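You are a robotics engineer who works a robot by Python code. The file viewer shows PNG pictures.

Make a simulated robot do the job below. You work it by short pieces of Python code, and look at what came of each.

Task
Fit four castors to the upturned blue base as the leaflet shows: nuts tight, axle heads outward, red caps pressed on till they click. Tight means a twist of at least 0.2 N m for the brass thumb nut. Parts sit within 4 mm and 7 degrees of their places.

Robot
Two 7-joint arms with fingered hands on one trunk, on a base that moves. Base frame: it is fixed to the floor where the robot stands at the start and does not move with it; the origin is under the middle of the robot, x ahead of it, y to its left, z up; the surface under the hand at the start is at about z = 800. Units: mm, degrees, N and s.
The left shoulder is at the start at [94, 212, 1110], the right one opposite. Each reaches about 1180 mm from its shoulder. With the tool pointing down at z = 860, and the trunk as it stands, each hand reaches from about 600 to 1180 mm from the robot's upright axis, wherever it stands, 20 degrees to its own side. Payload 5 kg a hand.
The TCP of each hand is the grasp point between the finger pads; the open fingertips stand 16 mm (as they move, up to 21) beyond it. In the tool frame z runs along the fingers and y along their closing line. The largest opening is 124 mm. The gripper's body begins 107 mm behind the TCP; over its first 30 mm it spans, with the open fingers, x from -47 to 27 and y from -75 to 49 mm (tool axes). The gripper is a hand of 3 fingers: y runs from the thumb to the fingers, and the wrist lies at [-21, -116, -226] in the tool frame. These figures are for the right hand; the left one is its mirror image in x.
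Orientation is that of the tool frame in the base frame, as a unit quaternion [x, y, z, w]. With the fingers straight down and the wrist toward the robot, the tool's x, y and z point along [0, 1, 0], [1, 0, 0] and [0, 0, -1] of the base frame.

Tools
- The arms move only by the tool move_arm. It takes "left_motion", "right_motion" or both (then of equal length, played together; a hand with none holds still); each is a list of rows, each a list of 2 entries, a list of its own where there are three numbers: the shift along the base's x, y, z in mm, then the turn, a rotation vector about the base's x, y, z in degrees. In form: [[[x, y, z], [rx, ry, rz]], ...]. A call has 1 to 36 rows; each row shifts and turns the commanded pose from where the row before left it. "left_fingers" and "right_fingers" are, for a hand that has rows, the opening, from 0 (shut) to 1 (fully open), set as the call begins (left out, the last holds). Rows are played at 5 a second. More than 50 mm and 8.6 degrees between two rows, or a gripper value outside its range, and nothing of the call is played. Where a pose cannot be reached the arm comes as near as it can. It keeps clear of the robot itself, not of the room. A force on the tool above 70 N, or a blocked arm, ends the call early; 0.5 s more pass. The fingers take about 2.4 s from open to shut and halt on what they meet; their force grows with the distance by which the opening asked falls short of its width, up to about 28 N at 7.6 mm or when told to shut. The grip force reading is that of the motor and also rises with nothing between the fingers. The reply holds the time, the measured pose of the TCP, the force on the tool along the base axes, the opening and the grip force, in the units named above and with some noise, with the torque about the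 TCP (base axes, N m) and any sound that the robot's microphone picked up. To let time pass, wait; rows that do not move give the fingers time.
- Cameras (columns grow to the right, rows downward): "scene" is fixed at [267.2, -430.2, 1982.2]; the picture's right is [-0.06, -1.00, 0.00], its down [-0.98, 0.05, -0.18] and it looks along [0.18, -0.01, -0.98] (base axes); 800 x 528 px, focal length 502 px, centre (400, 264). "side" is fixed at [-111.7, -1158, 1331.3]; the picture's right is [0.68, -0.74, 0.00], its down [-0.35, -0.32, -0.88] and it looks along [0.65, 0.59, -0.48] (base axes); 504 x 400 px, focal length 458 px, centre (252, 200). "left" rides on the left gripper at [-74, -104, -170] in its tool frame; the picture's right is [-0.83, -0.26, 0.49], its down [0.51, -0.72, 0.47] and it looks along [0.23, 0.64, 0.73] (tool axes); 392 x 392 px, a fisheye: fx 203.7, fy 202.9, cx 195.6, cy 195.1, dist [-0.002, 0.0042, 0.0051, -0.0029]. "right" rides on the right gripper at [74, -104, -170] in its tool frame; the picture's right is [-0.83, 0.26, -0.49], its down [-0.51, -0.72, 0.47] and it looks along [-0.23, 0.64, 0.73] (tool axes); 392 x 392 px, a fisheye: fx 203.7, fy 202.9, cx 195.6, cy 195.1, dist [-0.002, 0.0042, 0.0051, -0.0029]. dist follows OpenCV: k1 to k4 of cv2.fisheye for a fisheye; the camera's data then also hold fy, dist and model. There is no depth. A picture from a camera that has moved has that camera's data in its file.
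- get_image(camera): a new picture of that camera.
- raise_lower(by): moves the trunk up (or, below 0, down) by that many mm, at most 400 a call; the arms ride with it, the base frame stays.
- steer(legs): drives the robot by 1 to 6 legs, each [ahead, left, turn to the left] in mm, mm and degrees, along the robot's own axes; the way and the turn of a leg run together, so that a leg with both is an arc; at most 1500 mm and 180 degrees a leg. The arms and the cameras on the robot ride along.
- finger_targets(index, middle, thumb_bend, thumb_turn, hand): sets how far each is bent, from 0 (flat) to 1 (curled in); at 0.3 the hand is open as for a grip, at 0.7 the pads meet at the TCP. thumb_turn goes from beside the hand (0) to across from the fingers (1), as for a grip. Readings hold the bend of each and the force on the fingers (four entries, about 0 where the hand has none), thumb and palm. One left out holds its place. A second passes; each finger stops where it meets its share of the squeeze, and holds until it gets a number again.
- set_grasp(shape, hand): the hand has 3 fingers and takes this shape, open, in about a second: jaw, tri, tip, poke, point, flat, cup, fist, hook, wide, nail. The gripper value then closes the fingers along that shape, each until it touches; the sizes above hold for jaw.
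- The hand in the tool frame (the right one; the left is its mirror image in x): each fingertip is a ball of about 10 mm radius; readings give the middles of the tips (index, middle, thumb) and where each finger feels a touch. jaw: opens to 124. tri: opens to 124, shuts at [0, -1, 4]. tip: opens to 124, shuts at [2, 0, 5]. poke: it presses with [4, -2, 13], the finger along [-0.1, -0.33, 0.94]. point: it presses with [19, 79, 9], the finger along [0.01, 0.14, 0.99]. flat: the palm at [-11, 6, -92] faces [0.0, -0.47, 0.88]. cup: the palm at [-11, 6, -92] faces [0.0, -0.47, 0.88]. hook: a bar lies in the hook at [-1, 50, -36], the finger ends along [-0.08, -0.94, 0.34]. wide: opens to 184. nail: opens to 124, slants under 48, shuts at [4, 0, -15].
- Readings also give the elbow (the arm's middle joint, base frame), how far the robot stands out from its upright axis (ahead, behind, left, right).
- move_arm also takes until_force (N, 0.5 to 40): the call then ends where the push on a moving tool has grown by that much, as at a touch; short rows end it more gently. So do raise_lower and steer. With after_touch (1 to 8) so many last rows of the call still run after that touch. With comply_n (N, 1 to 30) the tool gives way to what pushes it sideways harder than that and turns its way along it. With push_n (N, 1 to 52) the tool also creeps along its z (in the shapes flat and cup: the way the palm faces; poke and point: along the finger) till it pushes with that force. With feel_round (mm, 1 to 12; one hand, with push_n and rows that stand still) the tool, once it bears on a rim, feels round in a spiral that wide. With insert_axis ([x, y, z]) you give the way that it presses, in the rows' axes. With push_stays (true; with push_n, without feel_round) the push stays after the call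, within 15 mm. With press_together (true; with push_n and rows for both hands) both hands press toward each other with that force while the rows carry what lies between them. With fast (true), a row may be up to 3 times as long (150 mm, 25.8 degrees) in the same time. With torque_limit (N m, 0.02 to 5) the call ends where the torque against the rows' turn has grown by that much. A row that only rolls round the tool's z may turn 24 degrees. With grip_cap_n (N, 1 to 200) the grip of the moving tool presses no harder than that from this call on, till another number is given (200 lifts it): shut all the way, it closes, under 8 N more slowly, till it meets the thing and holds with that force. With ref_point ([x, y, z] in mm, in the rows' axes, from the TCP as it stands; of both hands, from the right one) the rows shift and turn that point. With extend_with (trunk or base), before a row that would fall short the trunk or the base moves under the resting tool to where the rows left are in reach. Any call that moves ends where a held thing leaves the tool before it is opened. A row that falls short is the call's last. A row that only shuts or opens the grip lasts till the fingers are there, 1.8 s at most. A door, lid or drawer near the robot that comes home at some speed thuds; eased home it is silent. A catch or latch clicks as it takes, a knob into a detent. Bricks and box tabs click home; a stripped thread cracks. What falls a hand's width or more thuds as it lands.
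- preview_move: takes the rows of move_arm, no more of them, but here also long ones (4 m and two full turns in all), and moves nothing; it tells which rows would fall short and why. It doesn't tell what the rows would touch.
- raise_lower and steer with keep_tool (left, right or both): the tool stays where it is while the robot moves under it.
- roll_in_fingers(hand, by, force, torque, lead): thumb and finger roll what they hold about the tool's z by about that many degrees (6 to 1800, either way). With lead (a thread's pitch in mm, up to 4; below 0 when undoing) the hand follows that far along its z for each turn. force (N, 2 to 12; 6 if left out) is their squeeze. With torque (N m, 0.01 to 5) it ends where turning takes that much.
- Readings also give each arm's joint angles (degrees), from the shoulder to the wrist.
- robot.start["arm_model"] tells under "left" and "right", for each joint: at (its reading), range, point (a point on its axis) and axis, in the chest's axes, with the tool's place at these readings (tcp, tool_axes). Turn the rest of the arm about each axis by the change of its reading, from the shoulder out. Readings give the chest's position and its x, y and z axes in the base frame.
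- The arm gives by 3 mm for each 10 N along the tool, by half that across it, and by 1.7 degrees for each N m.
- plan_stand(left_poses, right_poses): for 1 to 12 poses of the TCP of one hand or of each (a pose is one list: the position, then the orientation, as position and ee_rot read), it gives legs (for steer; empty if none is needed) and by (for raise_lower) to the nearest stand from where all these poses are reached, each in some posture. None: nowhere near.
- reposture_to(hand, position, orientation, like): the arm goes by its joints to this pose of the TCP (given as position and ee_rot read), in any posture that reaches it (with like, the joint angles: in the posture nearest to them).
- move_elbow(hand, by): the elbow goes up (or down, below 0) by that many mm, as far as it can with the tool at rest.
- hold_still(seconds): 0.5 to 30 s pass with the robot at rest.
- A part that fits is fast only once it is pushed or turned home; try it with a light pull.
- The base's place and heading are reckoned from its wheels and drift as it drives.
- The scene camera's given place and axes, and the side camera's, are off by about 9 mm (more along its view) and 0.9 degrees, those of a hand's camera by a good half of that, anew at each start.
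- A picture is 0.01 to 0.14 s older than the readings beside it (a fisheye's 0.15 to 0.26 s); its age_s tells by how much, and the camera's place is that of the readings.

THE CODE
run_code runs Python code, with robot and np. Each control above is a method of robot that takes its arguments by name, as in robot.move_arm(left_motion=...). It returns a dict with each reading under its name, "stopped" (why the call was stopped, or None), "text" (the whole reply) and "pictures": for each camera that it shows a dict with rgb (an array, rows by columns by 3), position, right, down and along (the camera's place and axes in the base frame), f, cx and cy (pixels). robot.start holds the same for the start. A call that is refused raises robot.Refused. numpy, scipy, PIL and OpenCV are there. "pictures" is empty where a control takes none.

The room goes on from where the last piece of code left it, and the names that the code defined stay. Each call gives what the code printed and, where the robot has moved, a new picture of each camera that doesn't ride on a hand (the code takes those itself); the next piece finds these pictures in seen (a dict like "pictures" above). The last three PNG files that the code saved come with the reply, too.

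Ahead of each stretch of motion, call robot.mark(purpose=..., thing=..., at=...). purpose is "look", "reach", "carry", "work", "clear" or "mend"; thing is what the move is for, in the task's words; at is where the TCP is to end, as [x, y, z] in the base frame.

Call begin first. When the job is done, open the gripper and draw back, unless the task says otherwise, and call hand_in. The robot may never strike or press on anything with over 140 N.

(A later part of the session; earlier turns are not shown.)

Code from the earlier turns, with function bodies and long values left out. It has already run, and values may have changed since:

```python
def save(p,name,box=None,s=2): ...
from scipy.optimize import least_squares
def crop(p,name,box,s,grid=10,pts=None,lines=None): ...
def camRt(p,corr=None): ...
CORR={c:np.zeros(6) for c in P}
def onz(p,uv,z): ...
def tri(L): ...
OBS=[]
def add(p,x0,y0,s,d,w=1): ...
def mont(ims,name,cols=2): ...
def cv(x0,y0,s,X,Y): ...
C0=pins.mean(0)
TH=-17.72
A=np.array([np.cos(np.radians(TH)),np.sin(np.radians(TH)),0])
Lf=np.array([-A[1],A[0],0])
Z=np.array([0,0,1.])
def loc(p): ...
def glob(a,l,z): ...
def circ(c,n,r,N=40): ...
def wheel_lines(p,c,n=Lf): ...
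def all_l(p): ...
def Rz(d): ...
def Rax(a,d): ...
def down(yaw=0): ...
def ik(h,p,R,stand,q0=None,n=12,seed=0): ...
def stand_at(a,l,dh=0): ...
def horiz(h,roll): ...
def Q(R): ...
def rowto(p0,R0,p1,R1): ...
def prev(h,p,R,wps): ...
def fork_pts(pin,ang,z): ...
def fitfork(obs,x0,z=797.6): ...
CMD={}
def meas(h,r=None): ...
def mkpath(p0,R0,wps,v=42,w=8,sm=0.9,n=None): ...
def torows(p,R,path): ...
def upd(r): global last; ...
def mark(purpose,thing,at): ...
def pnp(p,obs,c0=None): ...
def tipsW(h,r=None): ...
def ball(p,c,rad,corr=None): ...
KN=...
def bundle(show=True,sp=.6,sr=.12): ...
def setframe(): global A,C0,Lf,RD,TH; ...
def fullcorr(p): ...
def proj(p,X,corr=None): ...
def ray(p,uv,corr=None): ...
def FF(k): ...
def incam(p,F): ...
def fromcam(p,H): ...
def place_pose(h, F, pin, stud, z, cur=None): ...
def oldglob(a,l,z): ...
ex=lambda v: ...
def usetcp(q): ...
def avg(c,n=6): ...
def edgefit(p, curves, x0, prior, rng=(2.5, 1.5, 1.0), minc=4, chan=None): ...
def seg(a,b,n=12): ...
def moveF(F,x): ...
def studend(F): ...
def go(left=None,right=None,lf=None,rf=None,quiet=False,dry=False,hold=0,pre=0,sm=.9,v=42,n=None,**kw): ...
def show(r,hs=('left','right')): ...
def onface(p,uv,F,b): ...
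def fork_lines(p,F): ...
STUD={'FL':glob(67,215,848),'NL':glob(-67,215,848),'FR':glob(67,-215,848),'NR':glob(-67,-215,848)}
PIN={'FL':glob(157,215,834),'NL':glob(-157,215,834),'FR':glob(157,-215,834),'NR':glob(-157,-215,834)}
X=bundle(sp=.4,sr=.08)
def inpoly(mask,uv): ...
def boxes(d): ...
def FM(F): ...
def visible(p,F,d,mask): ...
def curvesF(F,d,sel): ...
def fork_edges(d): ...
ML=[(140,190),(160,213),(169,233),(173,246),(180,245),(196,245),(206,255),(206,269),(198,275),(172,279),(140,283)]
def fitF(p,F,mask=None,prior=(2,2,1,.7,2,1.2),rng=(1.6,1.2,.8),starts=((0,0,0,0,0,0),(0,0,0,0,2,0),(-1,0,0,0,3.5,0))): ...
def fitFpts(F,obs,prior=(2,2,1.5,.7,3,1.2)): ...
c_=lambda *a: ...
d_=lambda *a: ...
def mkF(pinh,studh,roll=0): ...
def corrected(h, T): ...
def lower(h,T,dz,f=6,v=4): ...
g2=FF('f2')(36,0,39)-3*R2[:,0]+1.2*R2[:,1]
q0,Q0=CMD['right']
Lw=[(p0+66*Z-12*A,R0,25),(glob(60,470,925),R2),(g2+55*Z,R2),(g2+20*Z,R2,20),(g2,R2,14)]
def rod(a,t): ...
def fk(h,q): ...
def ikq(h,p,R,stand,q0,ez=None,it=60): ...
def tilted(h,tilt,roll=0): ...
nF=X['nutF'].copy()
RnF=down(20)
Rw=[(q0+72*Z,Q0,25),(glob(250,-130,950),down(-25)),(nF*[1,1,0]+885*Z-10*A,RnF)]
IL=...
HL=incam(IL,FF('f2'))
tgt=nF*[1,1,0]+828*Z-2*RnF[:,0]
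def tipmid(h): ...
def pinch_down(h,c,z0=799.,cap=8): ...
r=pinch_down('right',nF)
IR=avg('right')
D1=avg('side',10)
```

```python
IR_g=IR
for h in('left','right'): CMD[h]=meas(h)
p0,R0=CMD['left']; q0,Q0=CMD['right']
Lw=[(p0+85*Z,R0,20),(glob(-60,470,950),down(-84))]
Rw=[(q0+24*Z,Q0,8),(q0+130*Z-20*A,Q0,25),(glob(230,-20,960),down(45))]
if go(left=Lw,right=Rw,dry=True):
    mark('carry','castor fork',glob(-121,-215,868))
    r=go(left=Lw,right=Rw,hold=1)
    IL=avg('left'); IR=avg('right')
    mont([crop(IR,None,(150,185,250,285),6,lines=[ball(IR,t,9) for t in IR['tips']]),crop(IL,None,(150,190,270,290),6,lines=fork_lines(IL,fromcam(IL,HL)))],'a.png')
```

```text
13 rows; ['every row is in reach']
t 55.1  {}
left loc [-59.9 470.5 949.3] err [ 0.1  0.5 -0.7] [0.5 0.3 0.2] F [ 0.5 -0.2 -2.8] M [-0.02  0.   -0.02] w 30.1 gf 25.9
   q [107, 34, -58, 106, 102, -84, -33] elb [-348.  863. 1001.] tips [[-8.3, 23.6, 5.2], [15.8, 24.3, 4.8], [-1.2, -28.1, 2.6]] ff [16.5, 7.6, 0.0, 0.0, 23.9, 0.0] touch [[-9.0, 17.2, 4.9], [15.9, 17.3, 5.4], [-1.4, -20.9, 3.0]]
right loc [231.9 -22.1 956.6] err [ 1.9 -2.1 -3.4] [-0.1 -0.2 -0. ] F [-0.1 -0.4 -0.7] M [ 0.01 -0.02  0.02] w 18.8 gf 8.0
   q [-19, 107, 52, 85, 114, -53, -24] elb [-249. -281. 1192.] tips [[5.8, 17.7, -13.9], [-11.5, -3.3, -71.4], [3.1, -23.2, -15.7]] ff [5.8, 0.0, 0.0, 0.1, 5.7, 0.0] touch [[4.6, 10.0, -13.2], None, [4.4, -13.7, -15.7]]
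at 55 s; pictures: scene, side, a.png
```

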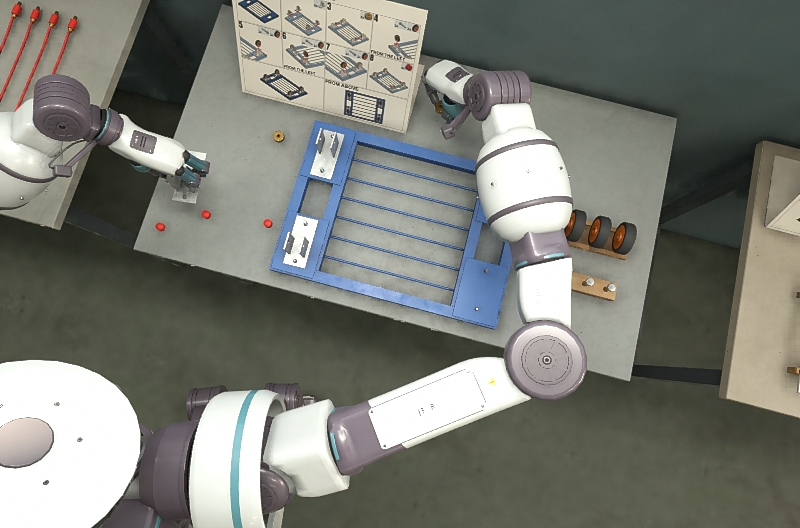

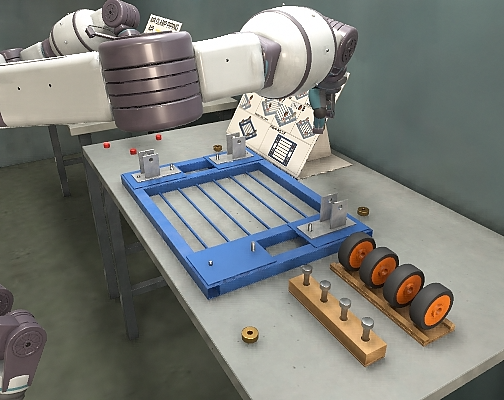

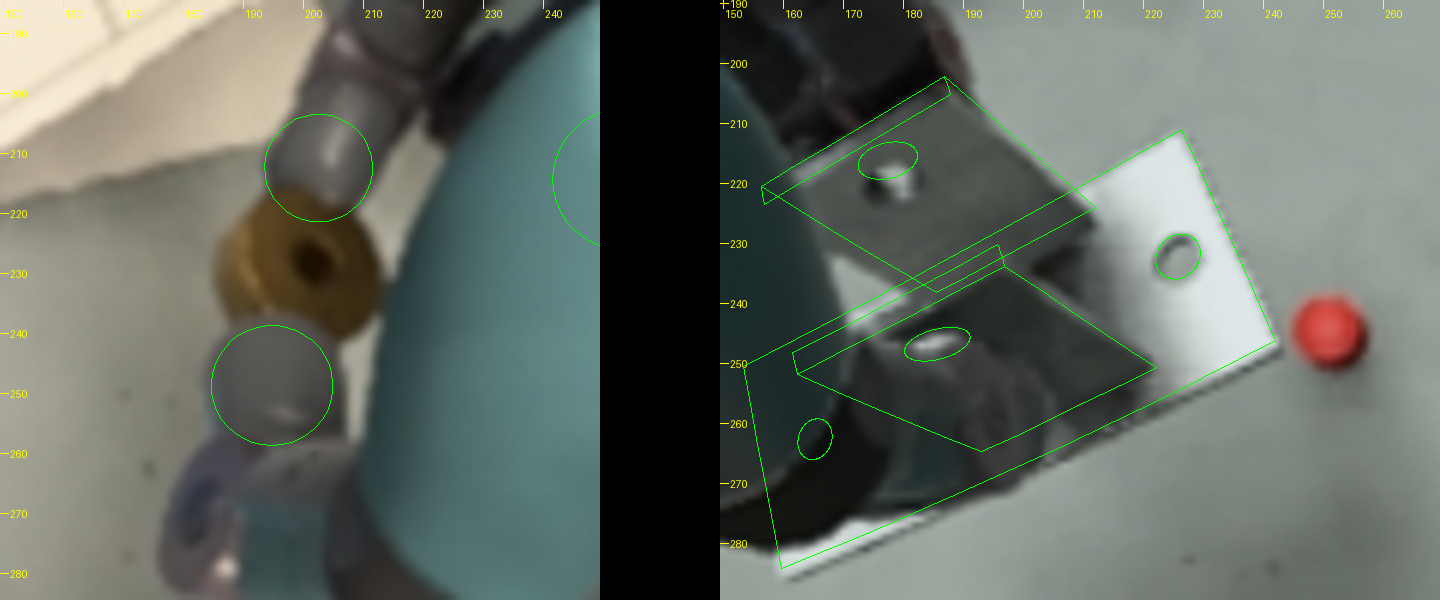

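```python
tgt=glob(-710,-50,0); th=TH; k=np.sin(np.radians(th/2))/np.radians(th/2); v=Rz(-th/2)@tgt/k; print(tgt,v,th)
mark('carry','castor fork',Rz(th)@CMD['left'][0]+tgt)
r=upd(robot.steer(legs=[[float(v[0]),float(v[1]),float(th)]]))
for h in('left','right'): CMD[h]=meas(h)
show(r); print(r['robot x, y, heading'],r['chest position'],r['chest axes'])
IL=avg('left'); IR=avg('right')
crop(IL,'a.png',(0,0,392,392),3,grid=20,pts=[proj(IL,v) for v in X.values()])
crop(IR,'b.png',(0,0,392,392),3,grid=20,pts=[proj(IR,v) for v in X.values()])
```

```text
[-128.32 -304.19    0.  ] [ -80.5  -321.53    0.  ] -17.63212854784036
t 58.6  {}
left loc [-60.9 -50.7 950.8] err [0. 0. 0.] [0. 0. 0.] F [ 0.2  0.1 -2.3] M [0.   0.02 0.03] w 30.2 gf 26.1
   q [107, 34, -58, 106, 101, -83, -33] elb [-218.  411. 1004.] tips [[-8.3, 23.6, 5.2], [15.0, 23.7, 5.4], [0.1, -28.2, 4.0]] ff [16.3, 8.3, 0.0, 0.0, 24.7, 0.1] touch [[-9.0, 16.9, 4.8], [14.4, 16.5, 5.3], [-0.5, -20.9, 3.0]]
right loc [  65.8 -606.5  955.6] err [0. 0. 0.] [0. 0. 0.] F [-0.  -0.6  0. ] M [-0.02  0.    0.  ] w 19.4 gf 8.0
   q [-19, 107, 52, 85, 114, -53, -24] elb [-470. -704. 1190.] tips [[5.7, 17.5, -15.1], [-11.5, -3.3, -71.4], [4.7, -23.0, -16.5]] ff [6.9, 0.0, 0.1, 0.1, 6.9, 0.0] touch [[4.9, 11.6, -15.5], None, [5.3, -14.4, -16.5]]
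[-123.3, -301.1, -17.9] [-50.2, -322.3, 1122.4] [[0.7802, -0.2503, -0.5732], [0.3052, 0.9523, -0.0004], [0.546, -0.1747, 0.8194]]
at 59 s; pictures: scene, side, a.png, b.png
```

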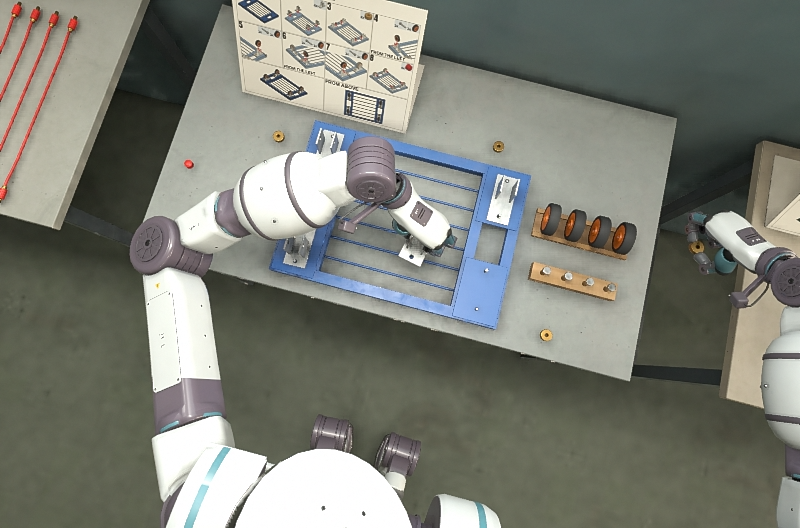

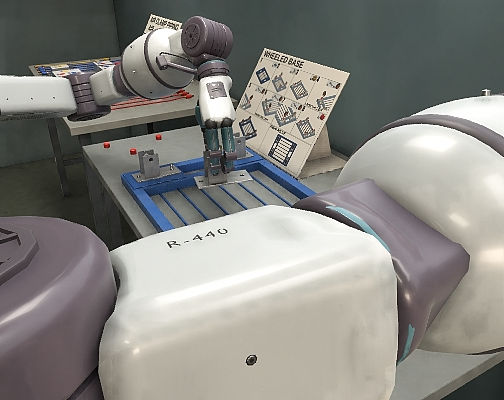

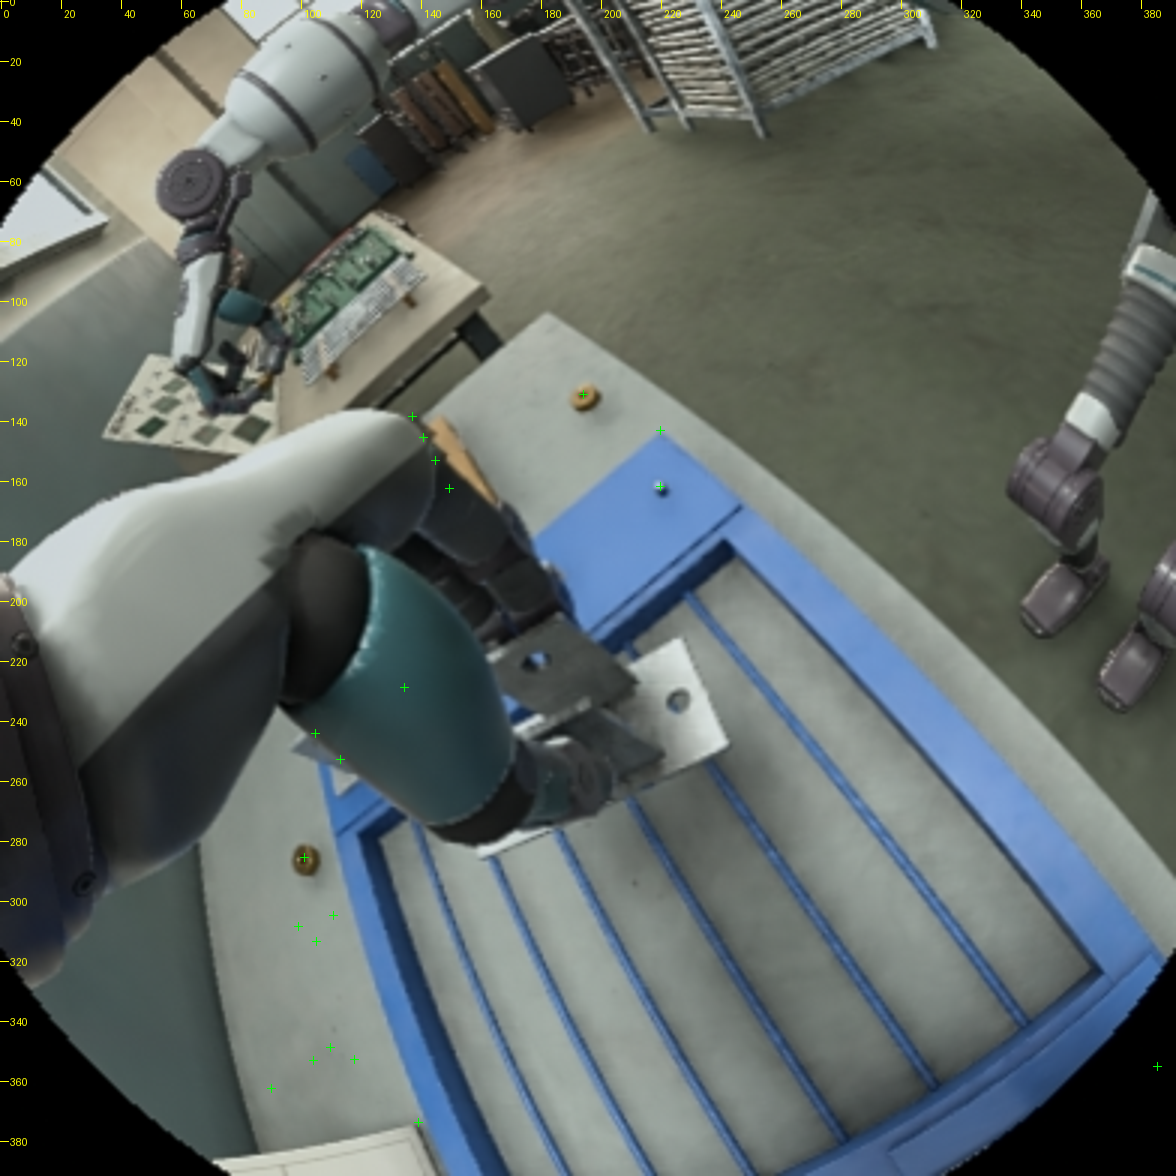

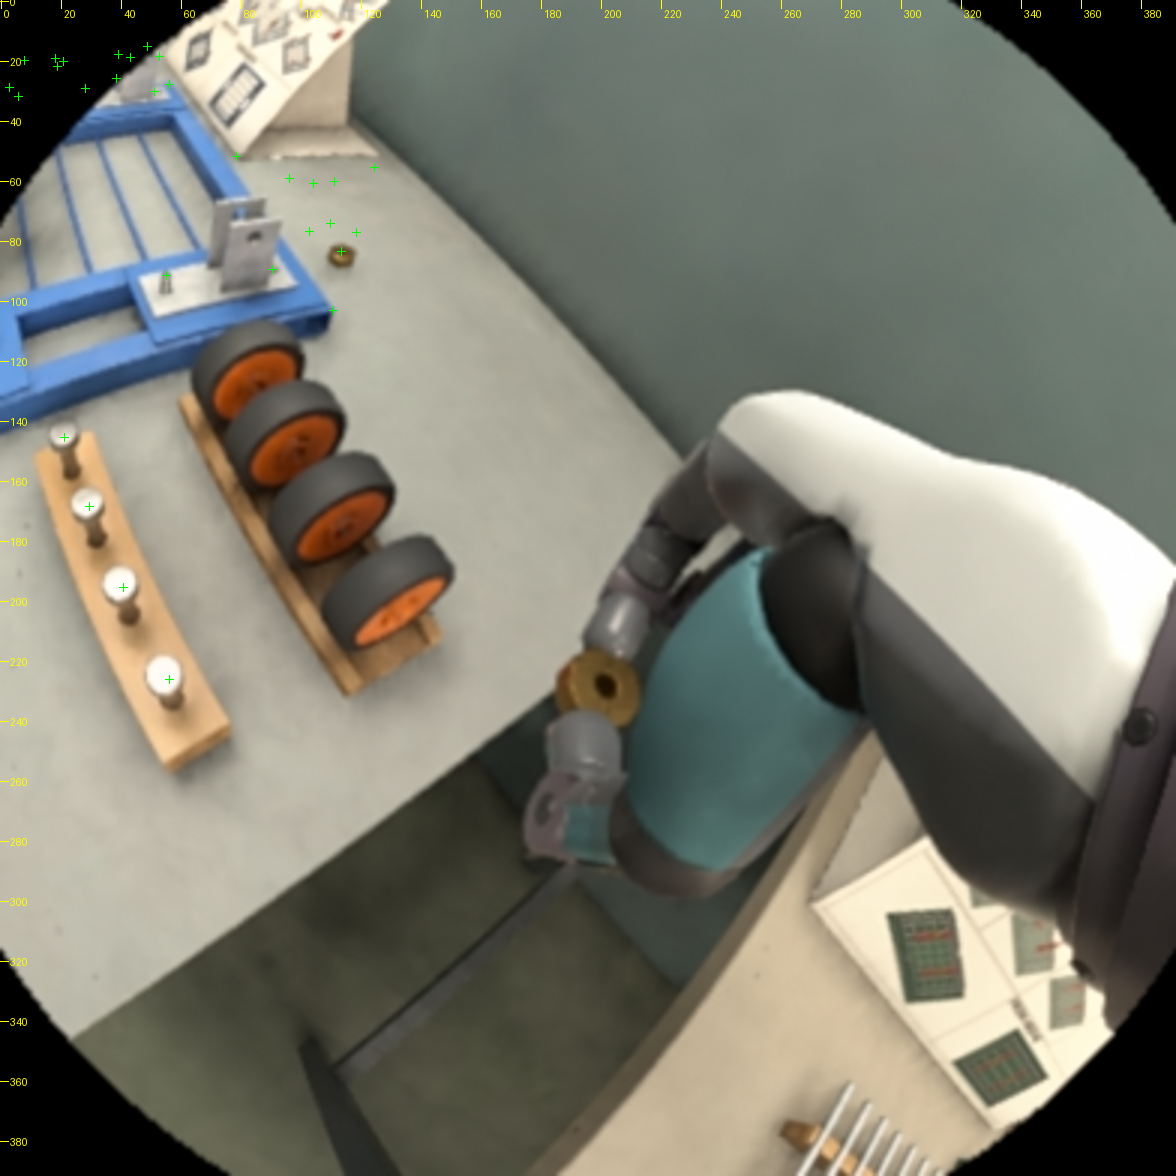

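```python
mont([crop(IL,None,(175,100,255,180),8),crop(IL,None,(80,260,160,392),5)],'a.png')
crop(IR,'b.png',(0,40,160,260),6)
```

```text
at 59 s; pictures: a.png, b.png
```

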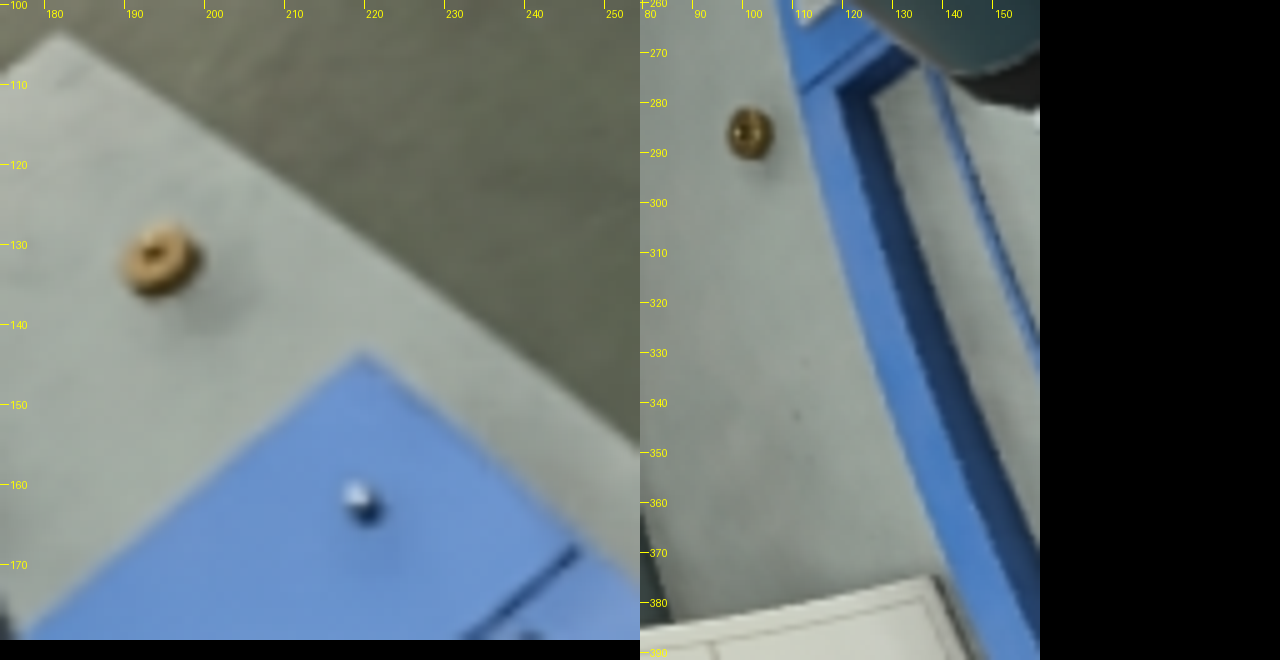

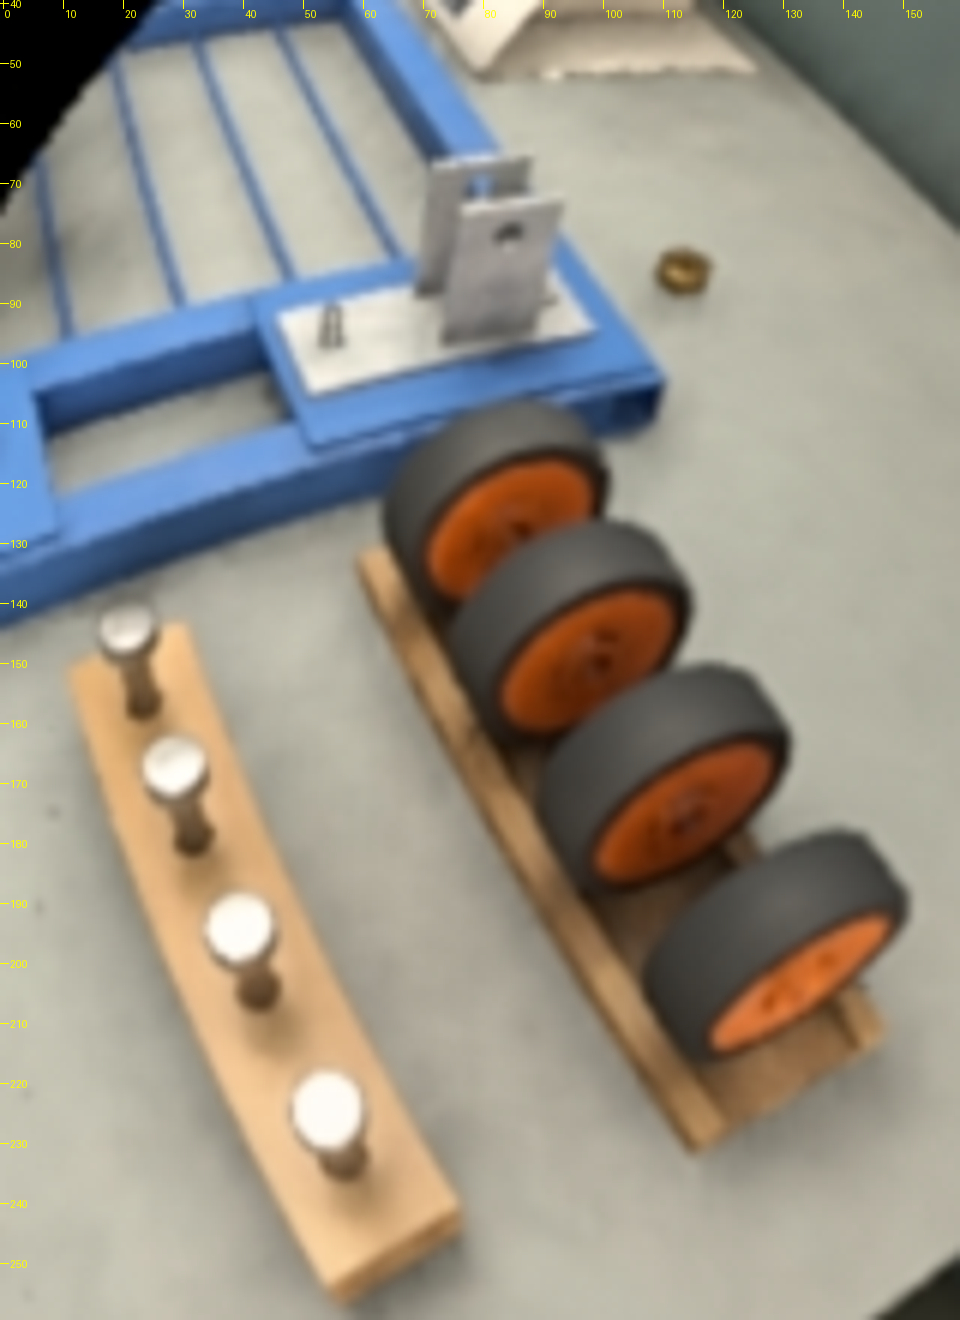

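```python
n0=len(OBS)
add(IL,175,100,8,dict(nutN=(155,253),pinNR=(358,496),bNR=(362,351)))
add(IL,80,260,5,dict(nutR=(745-640,131),leafR=(931-640,575)))
add(IR,0,40,6,dict(ax1=(127,626),ax2=(174,765),ax3=(240,926),ax4=(327,1107),studFR=(333,310),nutR=(683,263),bFR=(665,381),leafR=(480,78)))
def drift(x,q): return Rz(x[2])@(q-C0)+C0+np.array([x[0],x[1],0])
for sub in ([o for o in OBS[n0:] if o[0] is IL],[o for o in OBS[n0:] if o[0] is IR],OBS[n0:]):
    s=least_squares(lambda x:np.concatenate([proj(o[0],drift(x,X[o[1]]))-o[2] for o in sub]),np.zeros(3)); print(s.x,s.fun)
GL,l1=fitF(IL,fromcam(IL,HL),ML,starts=((0,0,0,0,0,0),(0,0,0,0,1.5,0)))
pL,RL=place_pose('left',GL,PIN['NR'],STUD['NR'],864); HL=incam(IL,GL)
r=go(left=[(pL+50*Lf+15*Z+10*A,RL),(pL+50*Lf,RL,20)],hold=2)
IL=avg('left'); GL,l1=fitF(IL,fromcam(IL,HL),ML,starts=((0,0,0,0,0,0),(0,0,0,0,1.5,0)))
crop(IL,'a.png',(140,120,300,300),7,lines=l1,pts=[proj(IL,v) for v in X.values()])
```

```text
[ 1.79 -0.14 -0.15] [-0.01  0.26  0.07  0.68 -0.13  0.16  0.31 -0.14  0.57 -0.7 ]
[ 3.72  1.87 -0.48] [-0.07  0.03 -0.03 -0.05 -0.16  0.03  0.02  0.41  0.13 -0.57  0.46 -0.05  0.33 -0.22 -0.47 -1.  ]
[ 3.05  1.42 -0.39] [ 0.65  0.41  0.78  1.26  0.61  0.56  0.37  0.15  0.45 -0.19  0.06  0.31  0.19  0.25  0.16  0.36  0.45  0.74  0.12 -0.43  0.43 -0.    0.37 -0.14 -0.61 -0.96]
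   [ 0.38  1.72  1.32 -0.1  -0.15 -0.11] (229, 298, 0.17) [ -4.3  -59.08 913.41] [-92.42 -40.81 912.56]
   [ 0.36  1.7   1.28 -0.1  -0.14 -0.12] (229, 300, 0.17) [ -4.3  -59.12 913.34] [-92.42 -40.83 912.51]
stud hole [ -4.3  -59.08 913.41] pin hole [-92.42 -40.81 912.56]
t 60.3  {}
left loc [-123.3 -166.3  901. ] err [-0.5  0.9 -1. ] [-0.2  0.1 -0.1] F [-0.4 -0.6 -2.8] M [0.02 0.03 0.  ] w 30.2 gf 26.1
   q [105, 27, -65, 115, 85, -74, -8] elb [-195.  358.  978.] tips [[-8.3, 23.6, 5.2], [15.0, 23.7, 5.4], [0.1, -28.2, 4.0]] ff [16.3, 8.4, 0.0, 0.0, 24.8, 0.1] touch [[-8.4, 16.6, 5.5], [15.2, 17.0, 4.3], [0.3, -21.7, 3.4]]
   [ 0.09 -0.09 -0.39  0.01  0.5  -0.22] (261, 302, 0.19) [ -66.84 -163.98  862.08] [-156.83 -163.61  862.94]
   [ 0.1  -0.09 -0.39  0.01  0.51 -0.23] (262, 303, 0.19) [ -66.84 -164.    862.06] [-156.83 -163.61  862.95]
stud hole [ -66.84 -164.    862.06] pin hole [-156.83 -163.61  862.95]
at 60 s; pictures: scene, side, a.png
```

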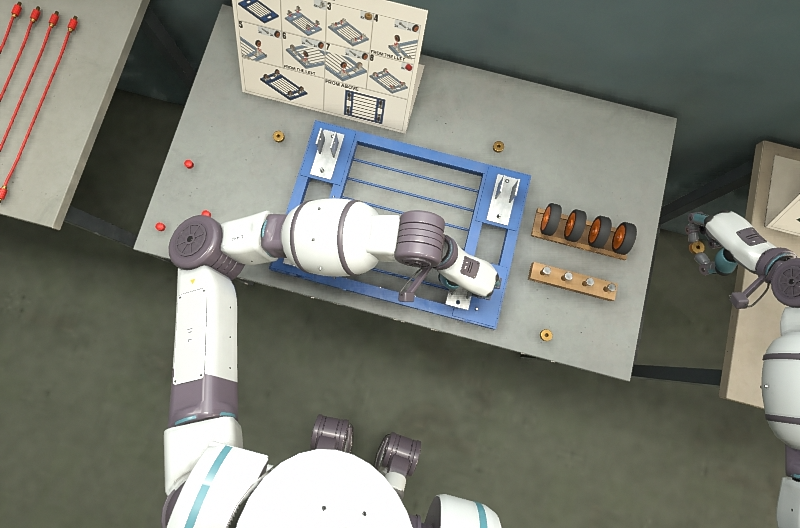

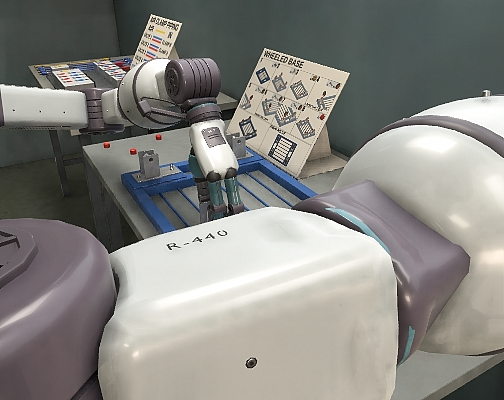

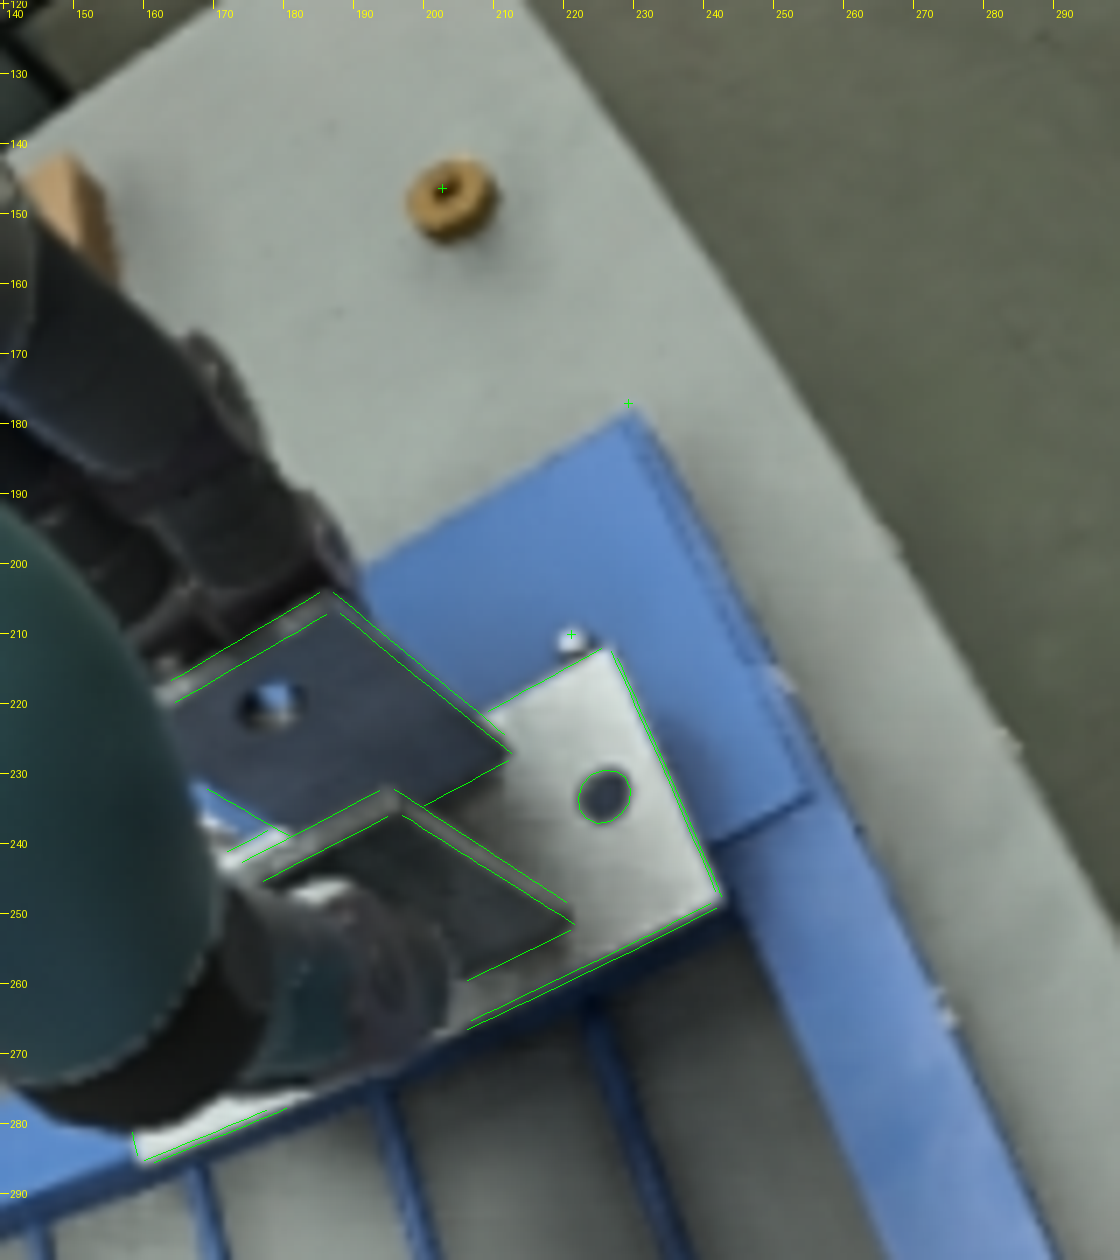

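```python
add(IL,140,120,7,dict(pinNR=(571,640),nutN=(446,189),bNR=(632,408)))
post=[]
for o in OBS[n0:]:
    if not any(o[0] is q for q in post): post.append(o[0])
def shiftpic(q,x,c):
    Rr=Rz(x[2]); q['position']=Rr@(q['position']-c)+c+np.array([x[0],x[1],0])
    for k in('right','down','along'): q[k]=Rr@q[k]
old=[]
for o in OBS[:n0]:
    if not any(o[0] is q for q in old): old.append(o[0])
for q,*_ in KN:
    if not any(q is z for z in old): old.append(q)
tot=np.zeros(3); cc=C0.copy()
for it in range(3):
    s=least_squares(lambda x:np.concatenate([proj(o[0],Rz(x[2])@(X[o[1]]-cc)+cc+np.array([x[0],x[1],0]),CORR[o[0]['cam']])-o[2] for o in OBS[n0:]]),np.zeros(3)); x=s.x; print(x)
    for q in old: shiftpic(q,x,cc)
    KN=[(q,Rz(x[2])@(w-cc)+cc+np.array([x[0],x[1],0]),uv,s_) for q,w,uv,s_ in KN]; tot+=x
    X=bundle(sp=.4,sr=.08,show=(it==2))
DRIFT=(tot,cc); setframe()
_avg2=avg
def avg(c,n=6):
    q=_avg2(c,n)
    if c in('scene','side'): shiftpic(q,*DRIFT)
    return q
for k in ['studFL','studNL','studFR','pinFL','pinNL','pinFR','pinNR','nutL','nutN','nutR','ax1','ax2','ax3','ax4','capA','capB','capC','capD']: print(k,loc(X[k]))
GL,l1=fitF(IL,GL,ML,starts=((0,0,0,0,0,0),)); print('pin here',loc(onz(IL,cv(140,120,7,571,640),X['pinNR'][2])))
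```

```text
[ 2.13  1.23 -0.27]
[ 0.1  -0.33 -0.03]
[ 0.02 -0.21 -0.01]
{'scene': array([ 4.11,  2.25,  9.51, -0.63,  0.72, -0.51]), 'side': array([ 0.8 , -1.  , 10.34,  0.42, -0.28,  0.23]), 'left': array([ 5.33,  0.95, -5.38, -0.16,  0.35, -0.21]), 'right': array([ 5.24,  2.05,  5.02, -0.45, -0.14, -0.02])}
[('left', array([ 0.09,  0.19,  0.24, -0.08,  0.03,  0.05])), ('right', array([ 0.15, -0.08, -0.15, -0.03,  0.02, -0.01])), ('left', array([ 0.01, -0.38, -0.74,  0.02, -0.03, -0.12])), ('left', array([-0.01,  0.05, -0.02, -0.01,  0.01,  0.01])), ('left', array([ 0.18,  0.04, -0.1 ,  0.05,  0.05,  0.05])), ('left', array([-0.1 , -0.15,  0.06,  0.02, -0.02, -0.02])), ('right', array([ 0.04,  0.  ,  0.34, -0.  ,  0.02,  0.02])), ('left', array([-0.26, -0.11,  0.03,  0.03, -0.06, -0.03])), ('right', array([-0.14,  0.29, -0.07, -0.07, -0.03,  0.  ])), ('left', array([-0.14,  0.2 , -0.  , -0.03, -0.02,  0.01])), ('left', array([ 0.18,  0.1 ,  0.12, -0.01,  0.06,  0.01])), ('right', array([ 0.11,  0.13, -0.05,  0.02,  0.  , -0.01])), ('left', array([-0.04,  0.13,  0.03, -0.04, -0.01, -0.  ]))]
KN [('left', array([ 0. , -0.2])), ('left', array([2. , 1.4])), ('scene', array([-0.2, -0. ])), ('scene', array([ 0.1, -1.3])), ('right', array([-0.2, -0.4])), ('right', array([-1. , -1.3])), ('side', array([ 0.2, -0.3])), ('side', array([0.4, 0.3])), ('right', array([-0.4, -1.1])), ('left', array([ 0.2, -1.1]))]
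cost 67.03547083441588 520
[ 565.61 -470.74  833.97] -17.932777141668325 430.6038873292842 313.9150478244315
studFL [ 67.61 215.57 847.83]
studNL [-66.69 215.63 847.63]
studFR [  67.24 -214.12  847.26]
pinFL [157.47 215.63 833.83]
pinNL [-156.92  214.98  833.86]
pinFR [ 156.44 -215.03  833.98]
pinNR [-156.99 -215.58  834.22]
nutL [132.08 348.87 812.98]
nutN [-172.05 -387.21  813.23]
nutR [ 246.09 -177.7   813.6 ]
ax1 [ -35.42 -344.44  858.18]
ax2 [ -35.53 -394.35  858.25]
ax3 [ -35.52 -444.09  857.98]
ax4 [ -35.64 -493.91  858.2 ]
capA [  8.64 537.95 807.04]
capB [-100.77  457.39  807.  ]
capC [-157.05  552.36  807.05]
capD [-83.52 309.62 807.07]
   [ 0.42  0.07 -0.23  0.03  0.03 -0.01] (263, 303, 0.19) [ -67.35 -165.76  861.79] [-157.35 -165.81  862.74]
stud hole [ -67.35 -165.76  861.79] pin hole [-157.35 -165.81  862.74]
pin here [-156.9  -215.62  834.22]
at 60 s; pictures: none, as the robot has not moved
```

```python
HL=incam(IL,GL)
T=place_pose('left',GL,glob(-156.9,-215.5,0),glob(-66.9,-215.15,0),854)
CMD['left']=meas('left')
mark('carry','castor fork',T[0]-23*Z)
r=go(left=[(T[0]+8*Z+8*Lf,T[1]),T],v=22,hold=1)
r=lower('left',T,28)
IL=avg('left'); F=fromcam(IL,HL); print(loc(F(90,0)),loc(F(0,0)))
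mont([crop(IL,None,(150,185,275,295),6,lines=fork_lines(IL,F))],'a.png',1)
```

```text
t 61.8  {}
left loc [-124.  -219.5  893.2] err [ 0.2 -1.4  0.6] [ 0.  -0.1 -0.3] F [ 0.1 -0.1 -3.1] M [-0.02  0.04  0.02] w 30.2 gf 26.6
   q [105, 22, -67, 112, 81, -73, -5] elb [-180.  309.  974.] tips [[-8.3, 23.6, 5.2], [15.0, 23.7, 5.4], [0.1, -28.2, 4.0]] ff [16.2, 8.4, 0.0, 0.1, 24.7, 0.0] touch [[-8.9, 16.6, 4.8], [14.4, 17.0, 5.0], [-0.5, -20.1, 3.2]]
t 64.0 STOP stopped in row 8 (left hand): the force on the tool changed by as much as was asked; the commanded pose now lies on the row's line, as far along as th {}
left loc [-123.4 -218.6  869.8] err [0. 0. 0.] [0. 0. 0.] F [ 1.1 -0.7 -1. ] M [ 0.02  0.02 -0.02] w 30.1 gf 26.0
   q [104, 22, -68, 112, 79, -72, -6] elb [-186.  311.  958.] tips [[-8.7, 22.8, 5.0], [14.6, 24.1, 4.0], [-0.7, -28.7, 2.9]] ff [17.0, 8.2, 0.1, 0.1, 25.1, 0.0] touch [[-8.6, 17.6, 4.4], [15.6, 17.1, 4.7], [0.1, -21.5, 3.1]]
[ -66.45 -215.45  831.21] [-156.44 -216.39  831.32]
at 64 s; pictures: scene, side, a.png
```

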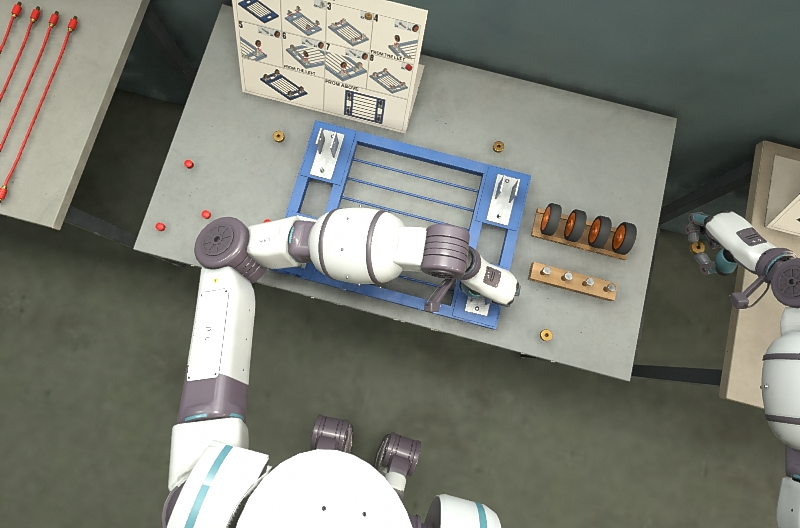

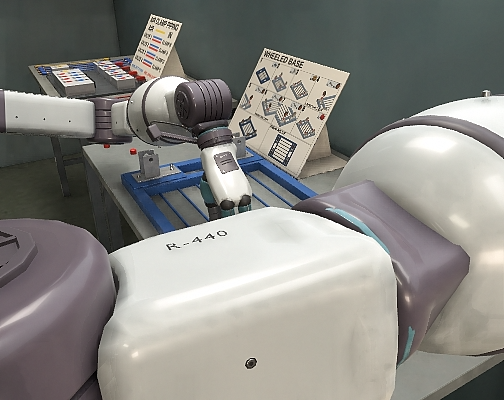

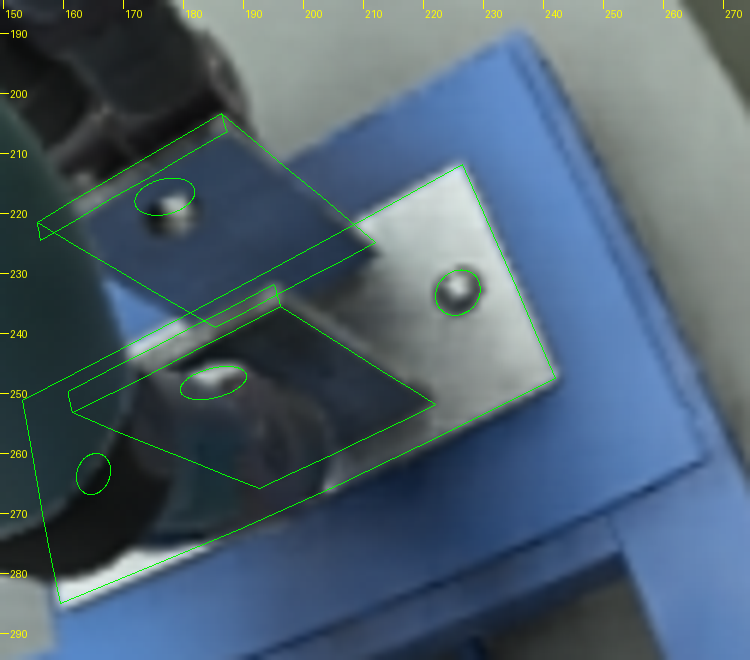

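```python
STUD={'FL':X['studFL'],'NL':X['studNL'],'FR':X['studFR'],'NR':glob(-66.9,-215.2,847.5)}
p0,R0=CMD['left']; CMD['right']=meas('right'); q0,Q0=CMD['right']
RnL=down(-90); nL=X['nutL']; RN=down(95)
Lw=[(p0+75*Z,R0,25),(glob(0,100,975),down(-85)),(glob(110,330,950),RnL),(nL*[1,1,0]+885*Z+4*RnL[:,0],RnL,30)]
hv=STUD['FR']*[1,1,0]+872*Z-4.5*RN[:,0]+2.5*RN[:,1]
Rw=[(glob(66,-300,955),down(80)),(hv+50*Z,RN),(hv,RN,20)]
if go(left=Lw,right=Rw,dry=True):
    mark('carry','brass thumb nut',hv-30*Z)
    r=go(left=Lw,right=Rw,lf=.5,pre=3,hold=2)
    IL=avg('left'); IR=avg('right')
    mont([crop(IR,None,(140,190,240,290),8,lines=[ball(IR,t,9) for t in IR['tips']],pts=[proj(IR,STUD['FR'])]),crop(IL,None,(160,190,260,290),6,lines=[proj(IL,circ(nL,Z,13.3))])],'a.png')
```

```text
22 rows; ['every row is in reach']
t 70.8  {}
left loc [136.9 350.6 886.3] err [0.8 1.7 1.3] [ 0.3 -0.2  0.1] F [0.7 0.2 0.1] M [0.01 0.01 0.  ] w 60.4 gf 0.0
   q [106, 46, -51, 60, 102, -97, -76] elb [-275.  485. 1019.] tips [[-9.5, 39.4, 4.5], [15.8, 41.3, 4.5], [-0.7, -41.9, 3.4]]
right loc [  70.7 -210.8  873. ] err [-0.8  0.4  1. ] [-0.2 -0.   0.1] F [-0.2  0.3 -1.2] M [ 0.02 -0.02  0.  ] w 18.8 gf 7.8
   q [-40, 136, 66, 86, 137, -60, -70] elb [-256. -565. 1191.] tips [[5.1, 18.0, -14.8], [-11.5, -3.3, -71.4], [4.0, -23.6, -15.8]] ff [6.6, 0.0, 0.1, 0.0, 6.6, 0.0] touch [[4.7, 11.2, -14.8], None, [3.6, -14.5, -16.3]]
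at 71 s; pictures: scene, side, a.png
```

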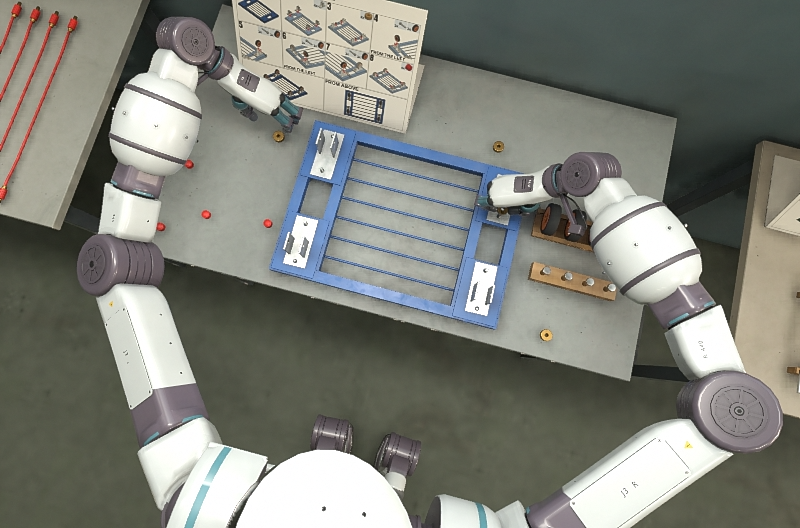

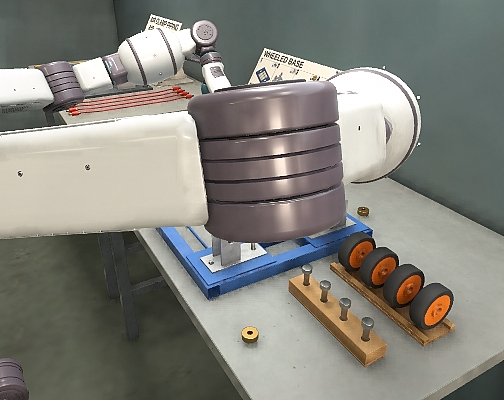

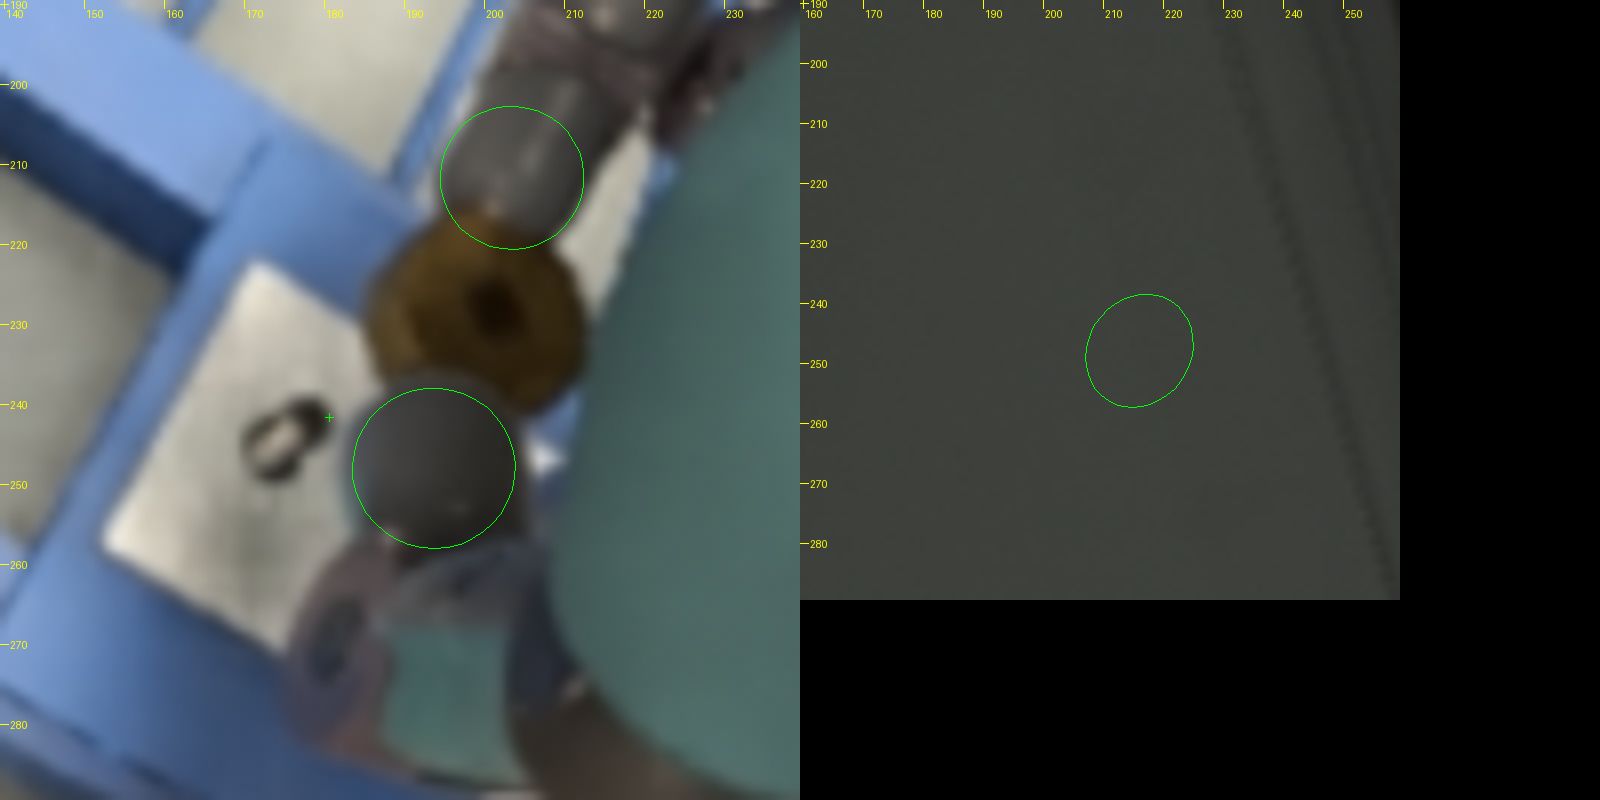

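```python
crop(IR,'a.png',(0,130,200,392),5,pts=[proj(IR,v) for v in X.values()]+[proj(IR,STUD['NR'])])
crop(IR,'b.png',(0,0,392,392),3,grid=20,pts=[proj(IR,v) for v in X.values()])
```

```text
at 71 s; pictures: a.png, b.png
```

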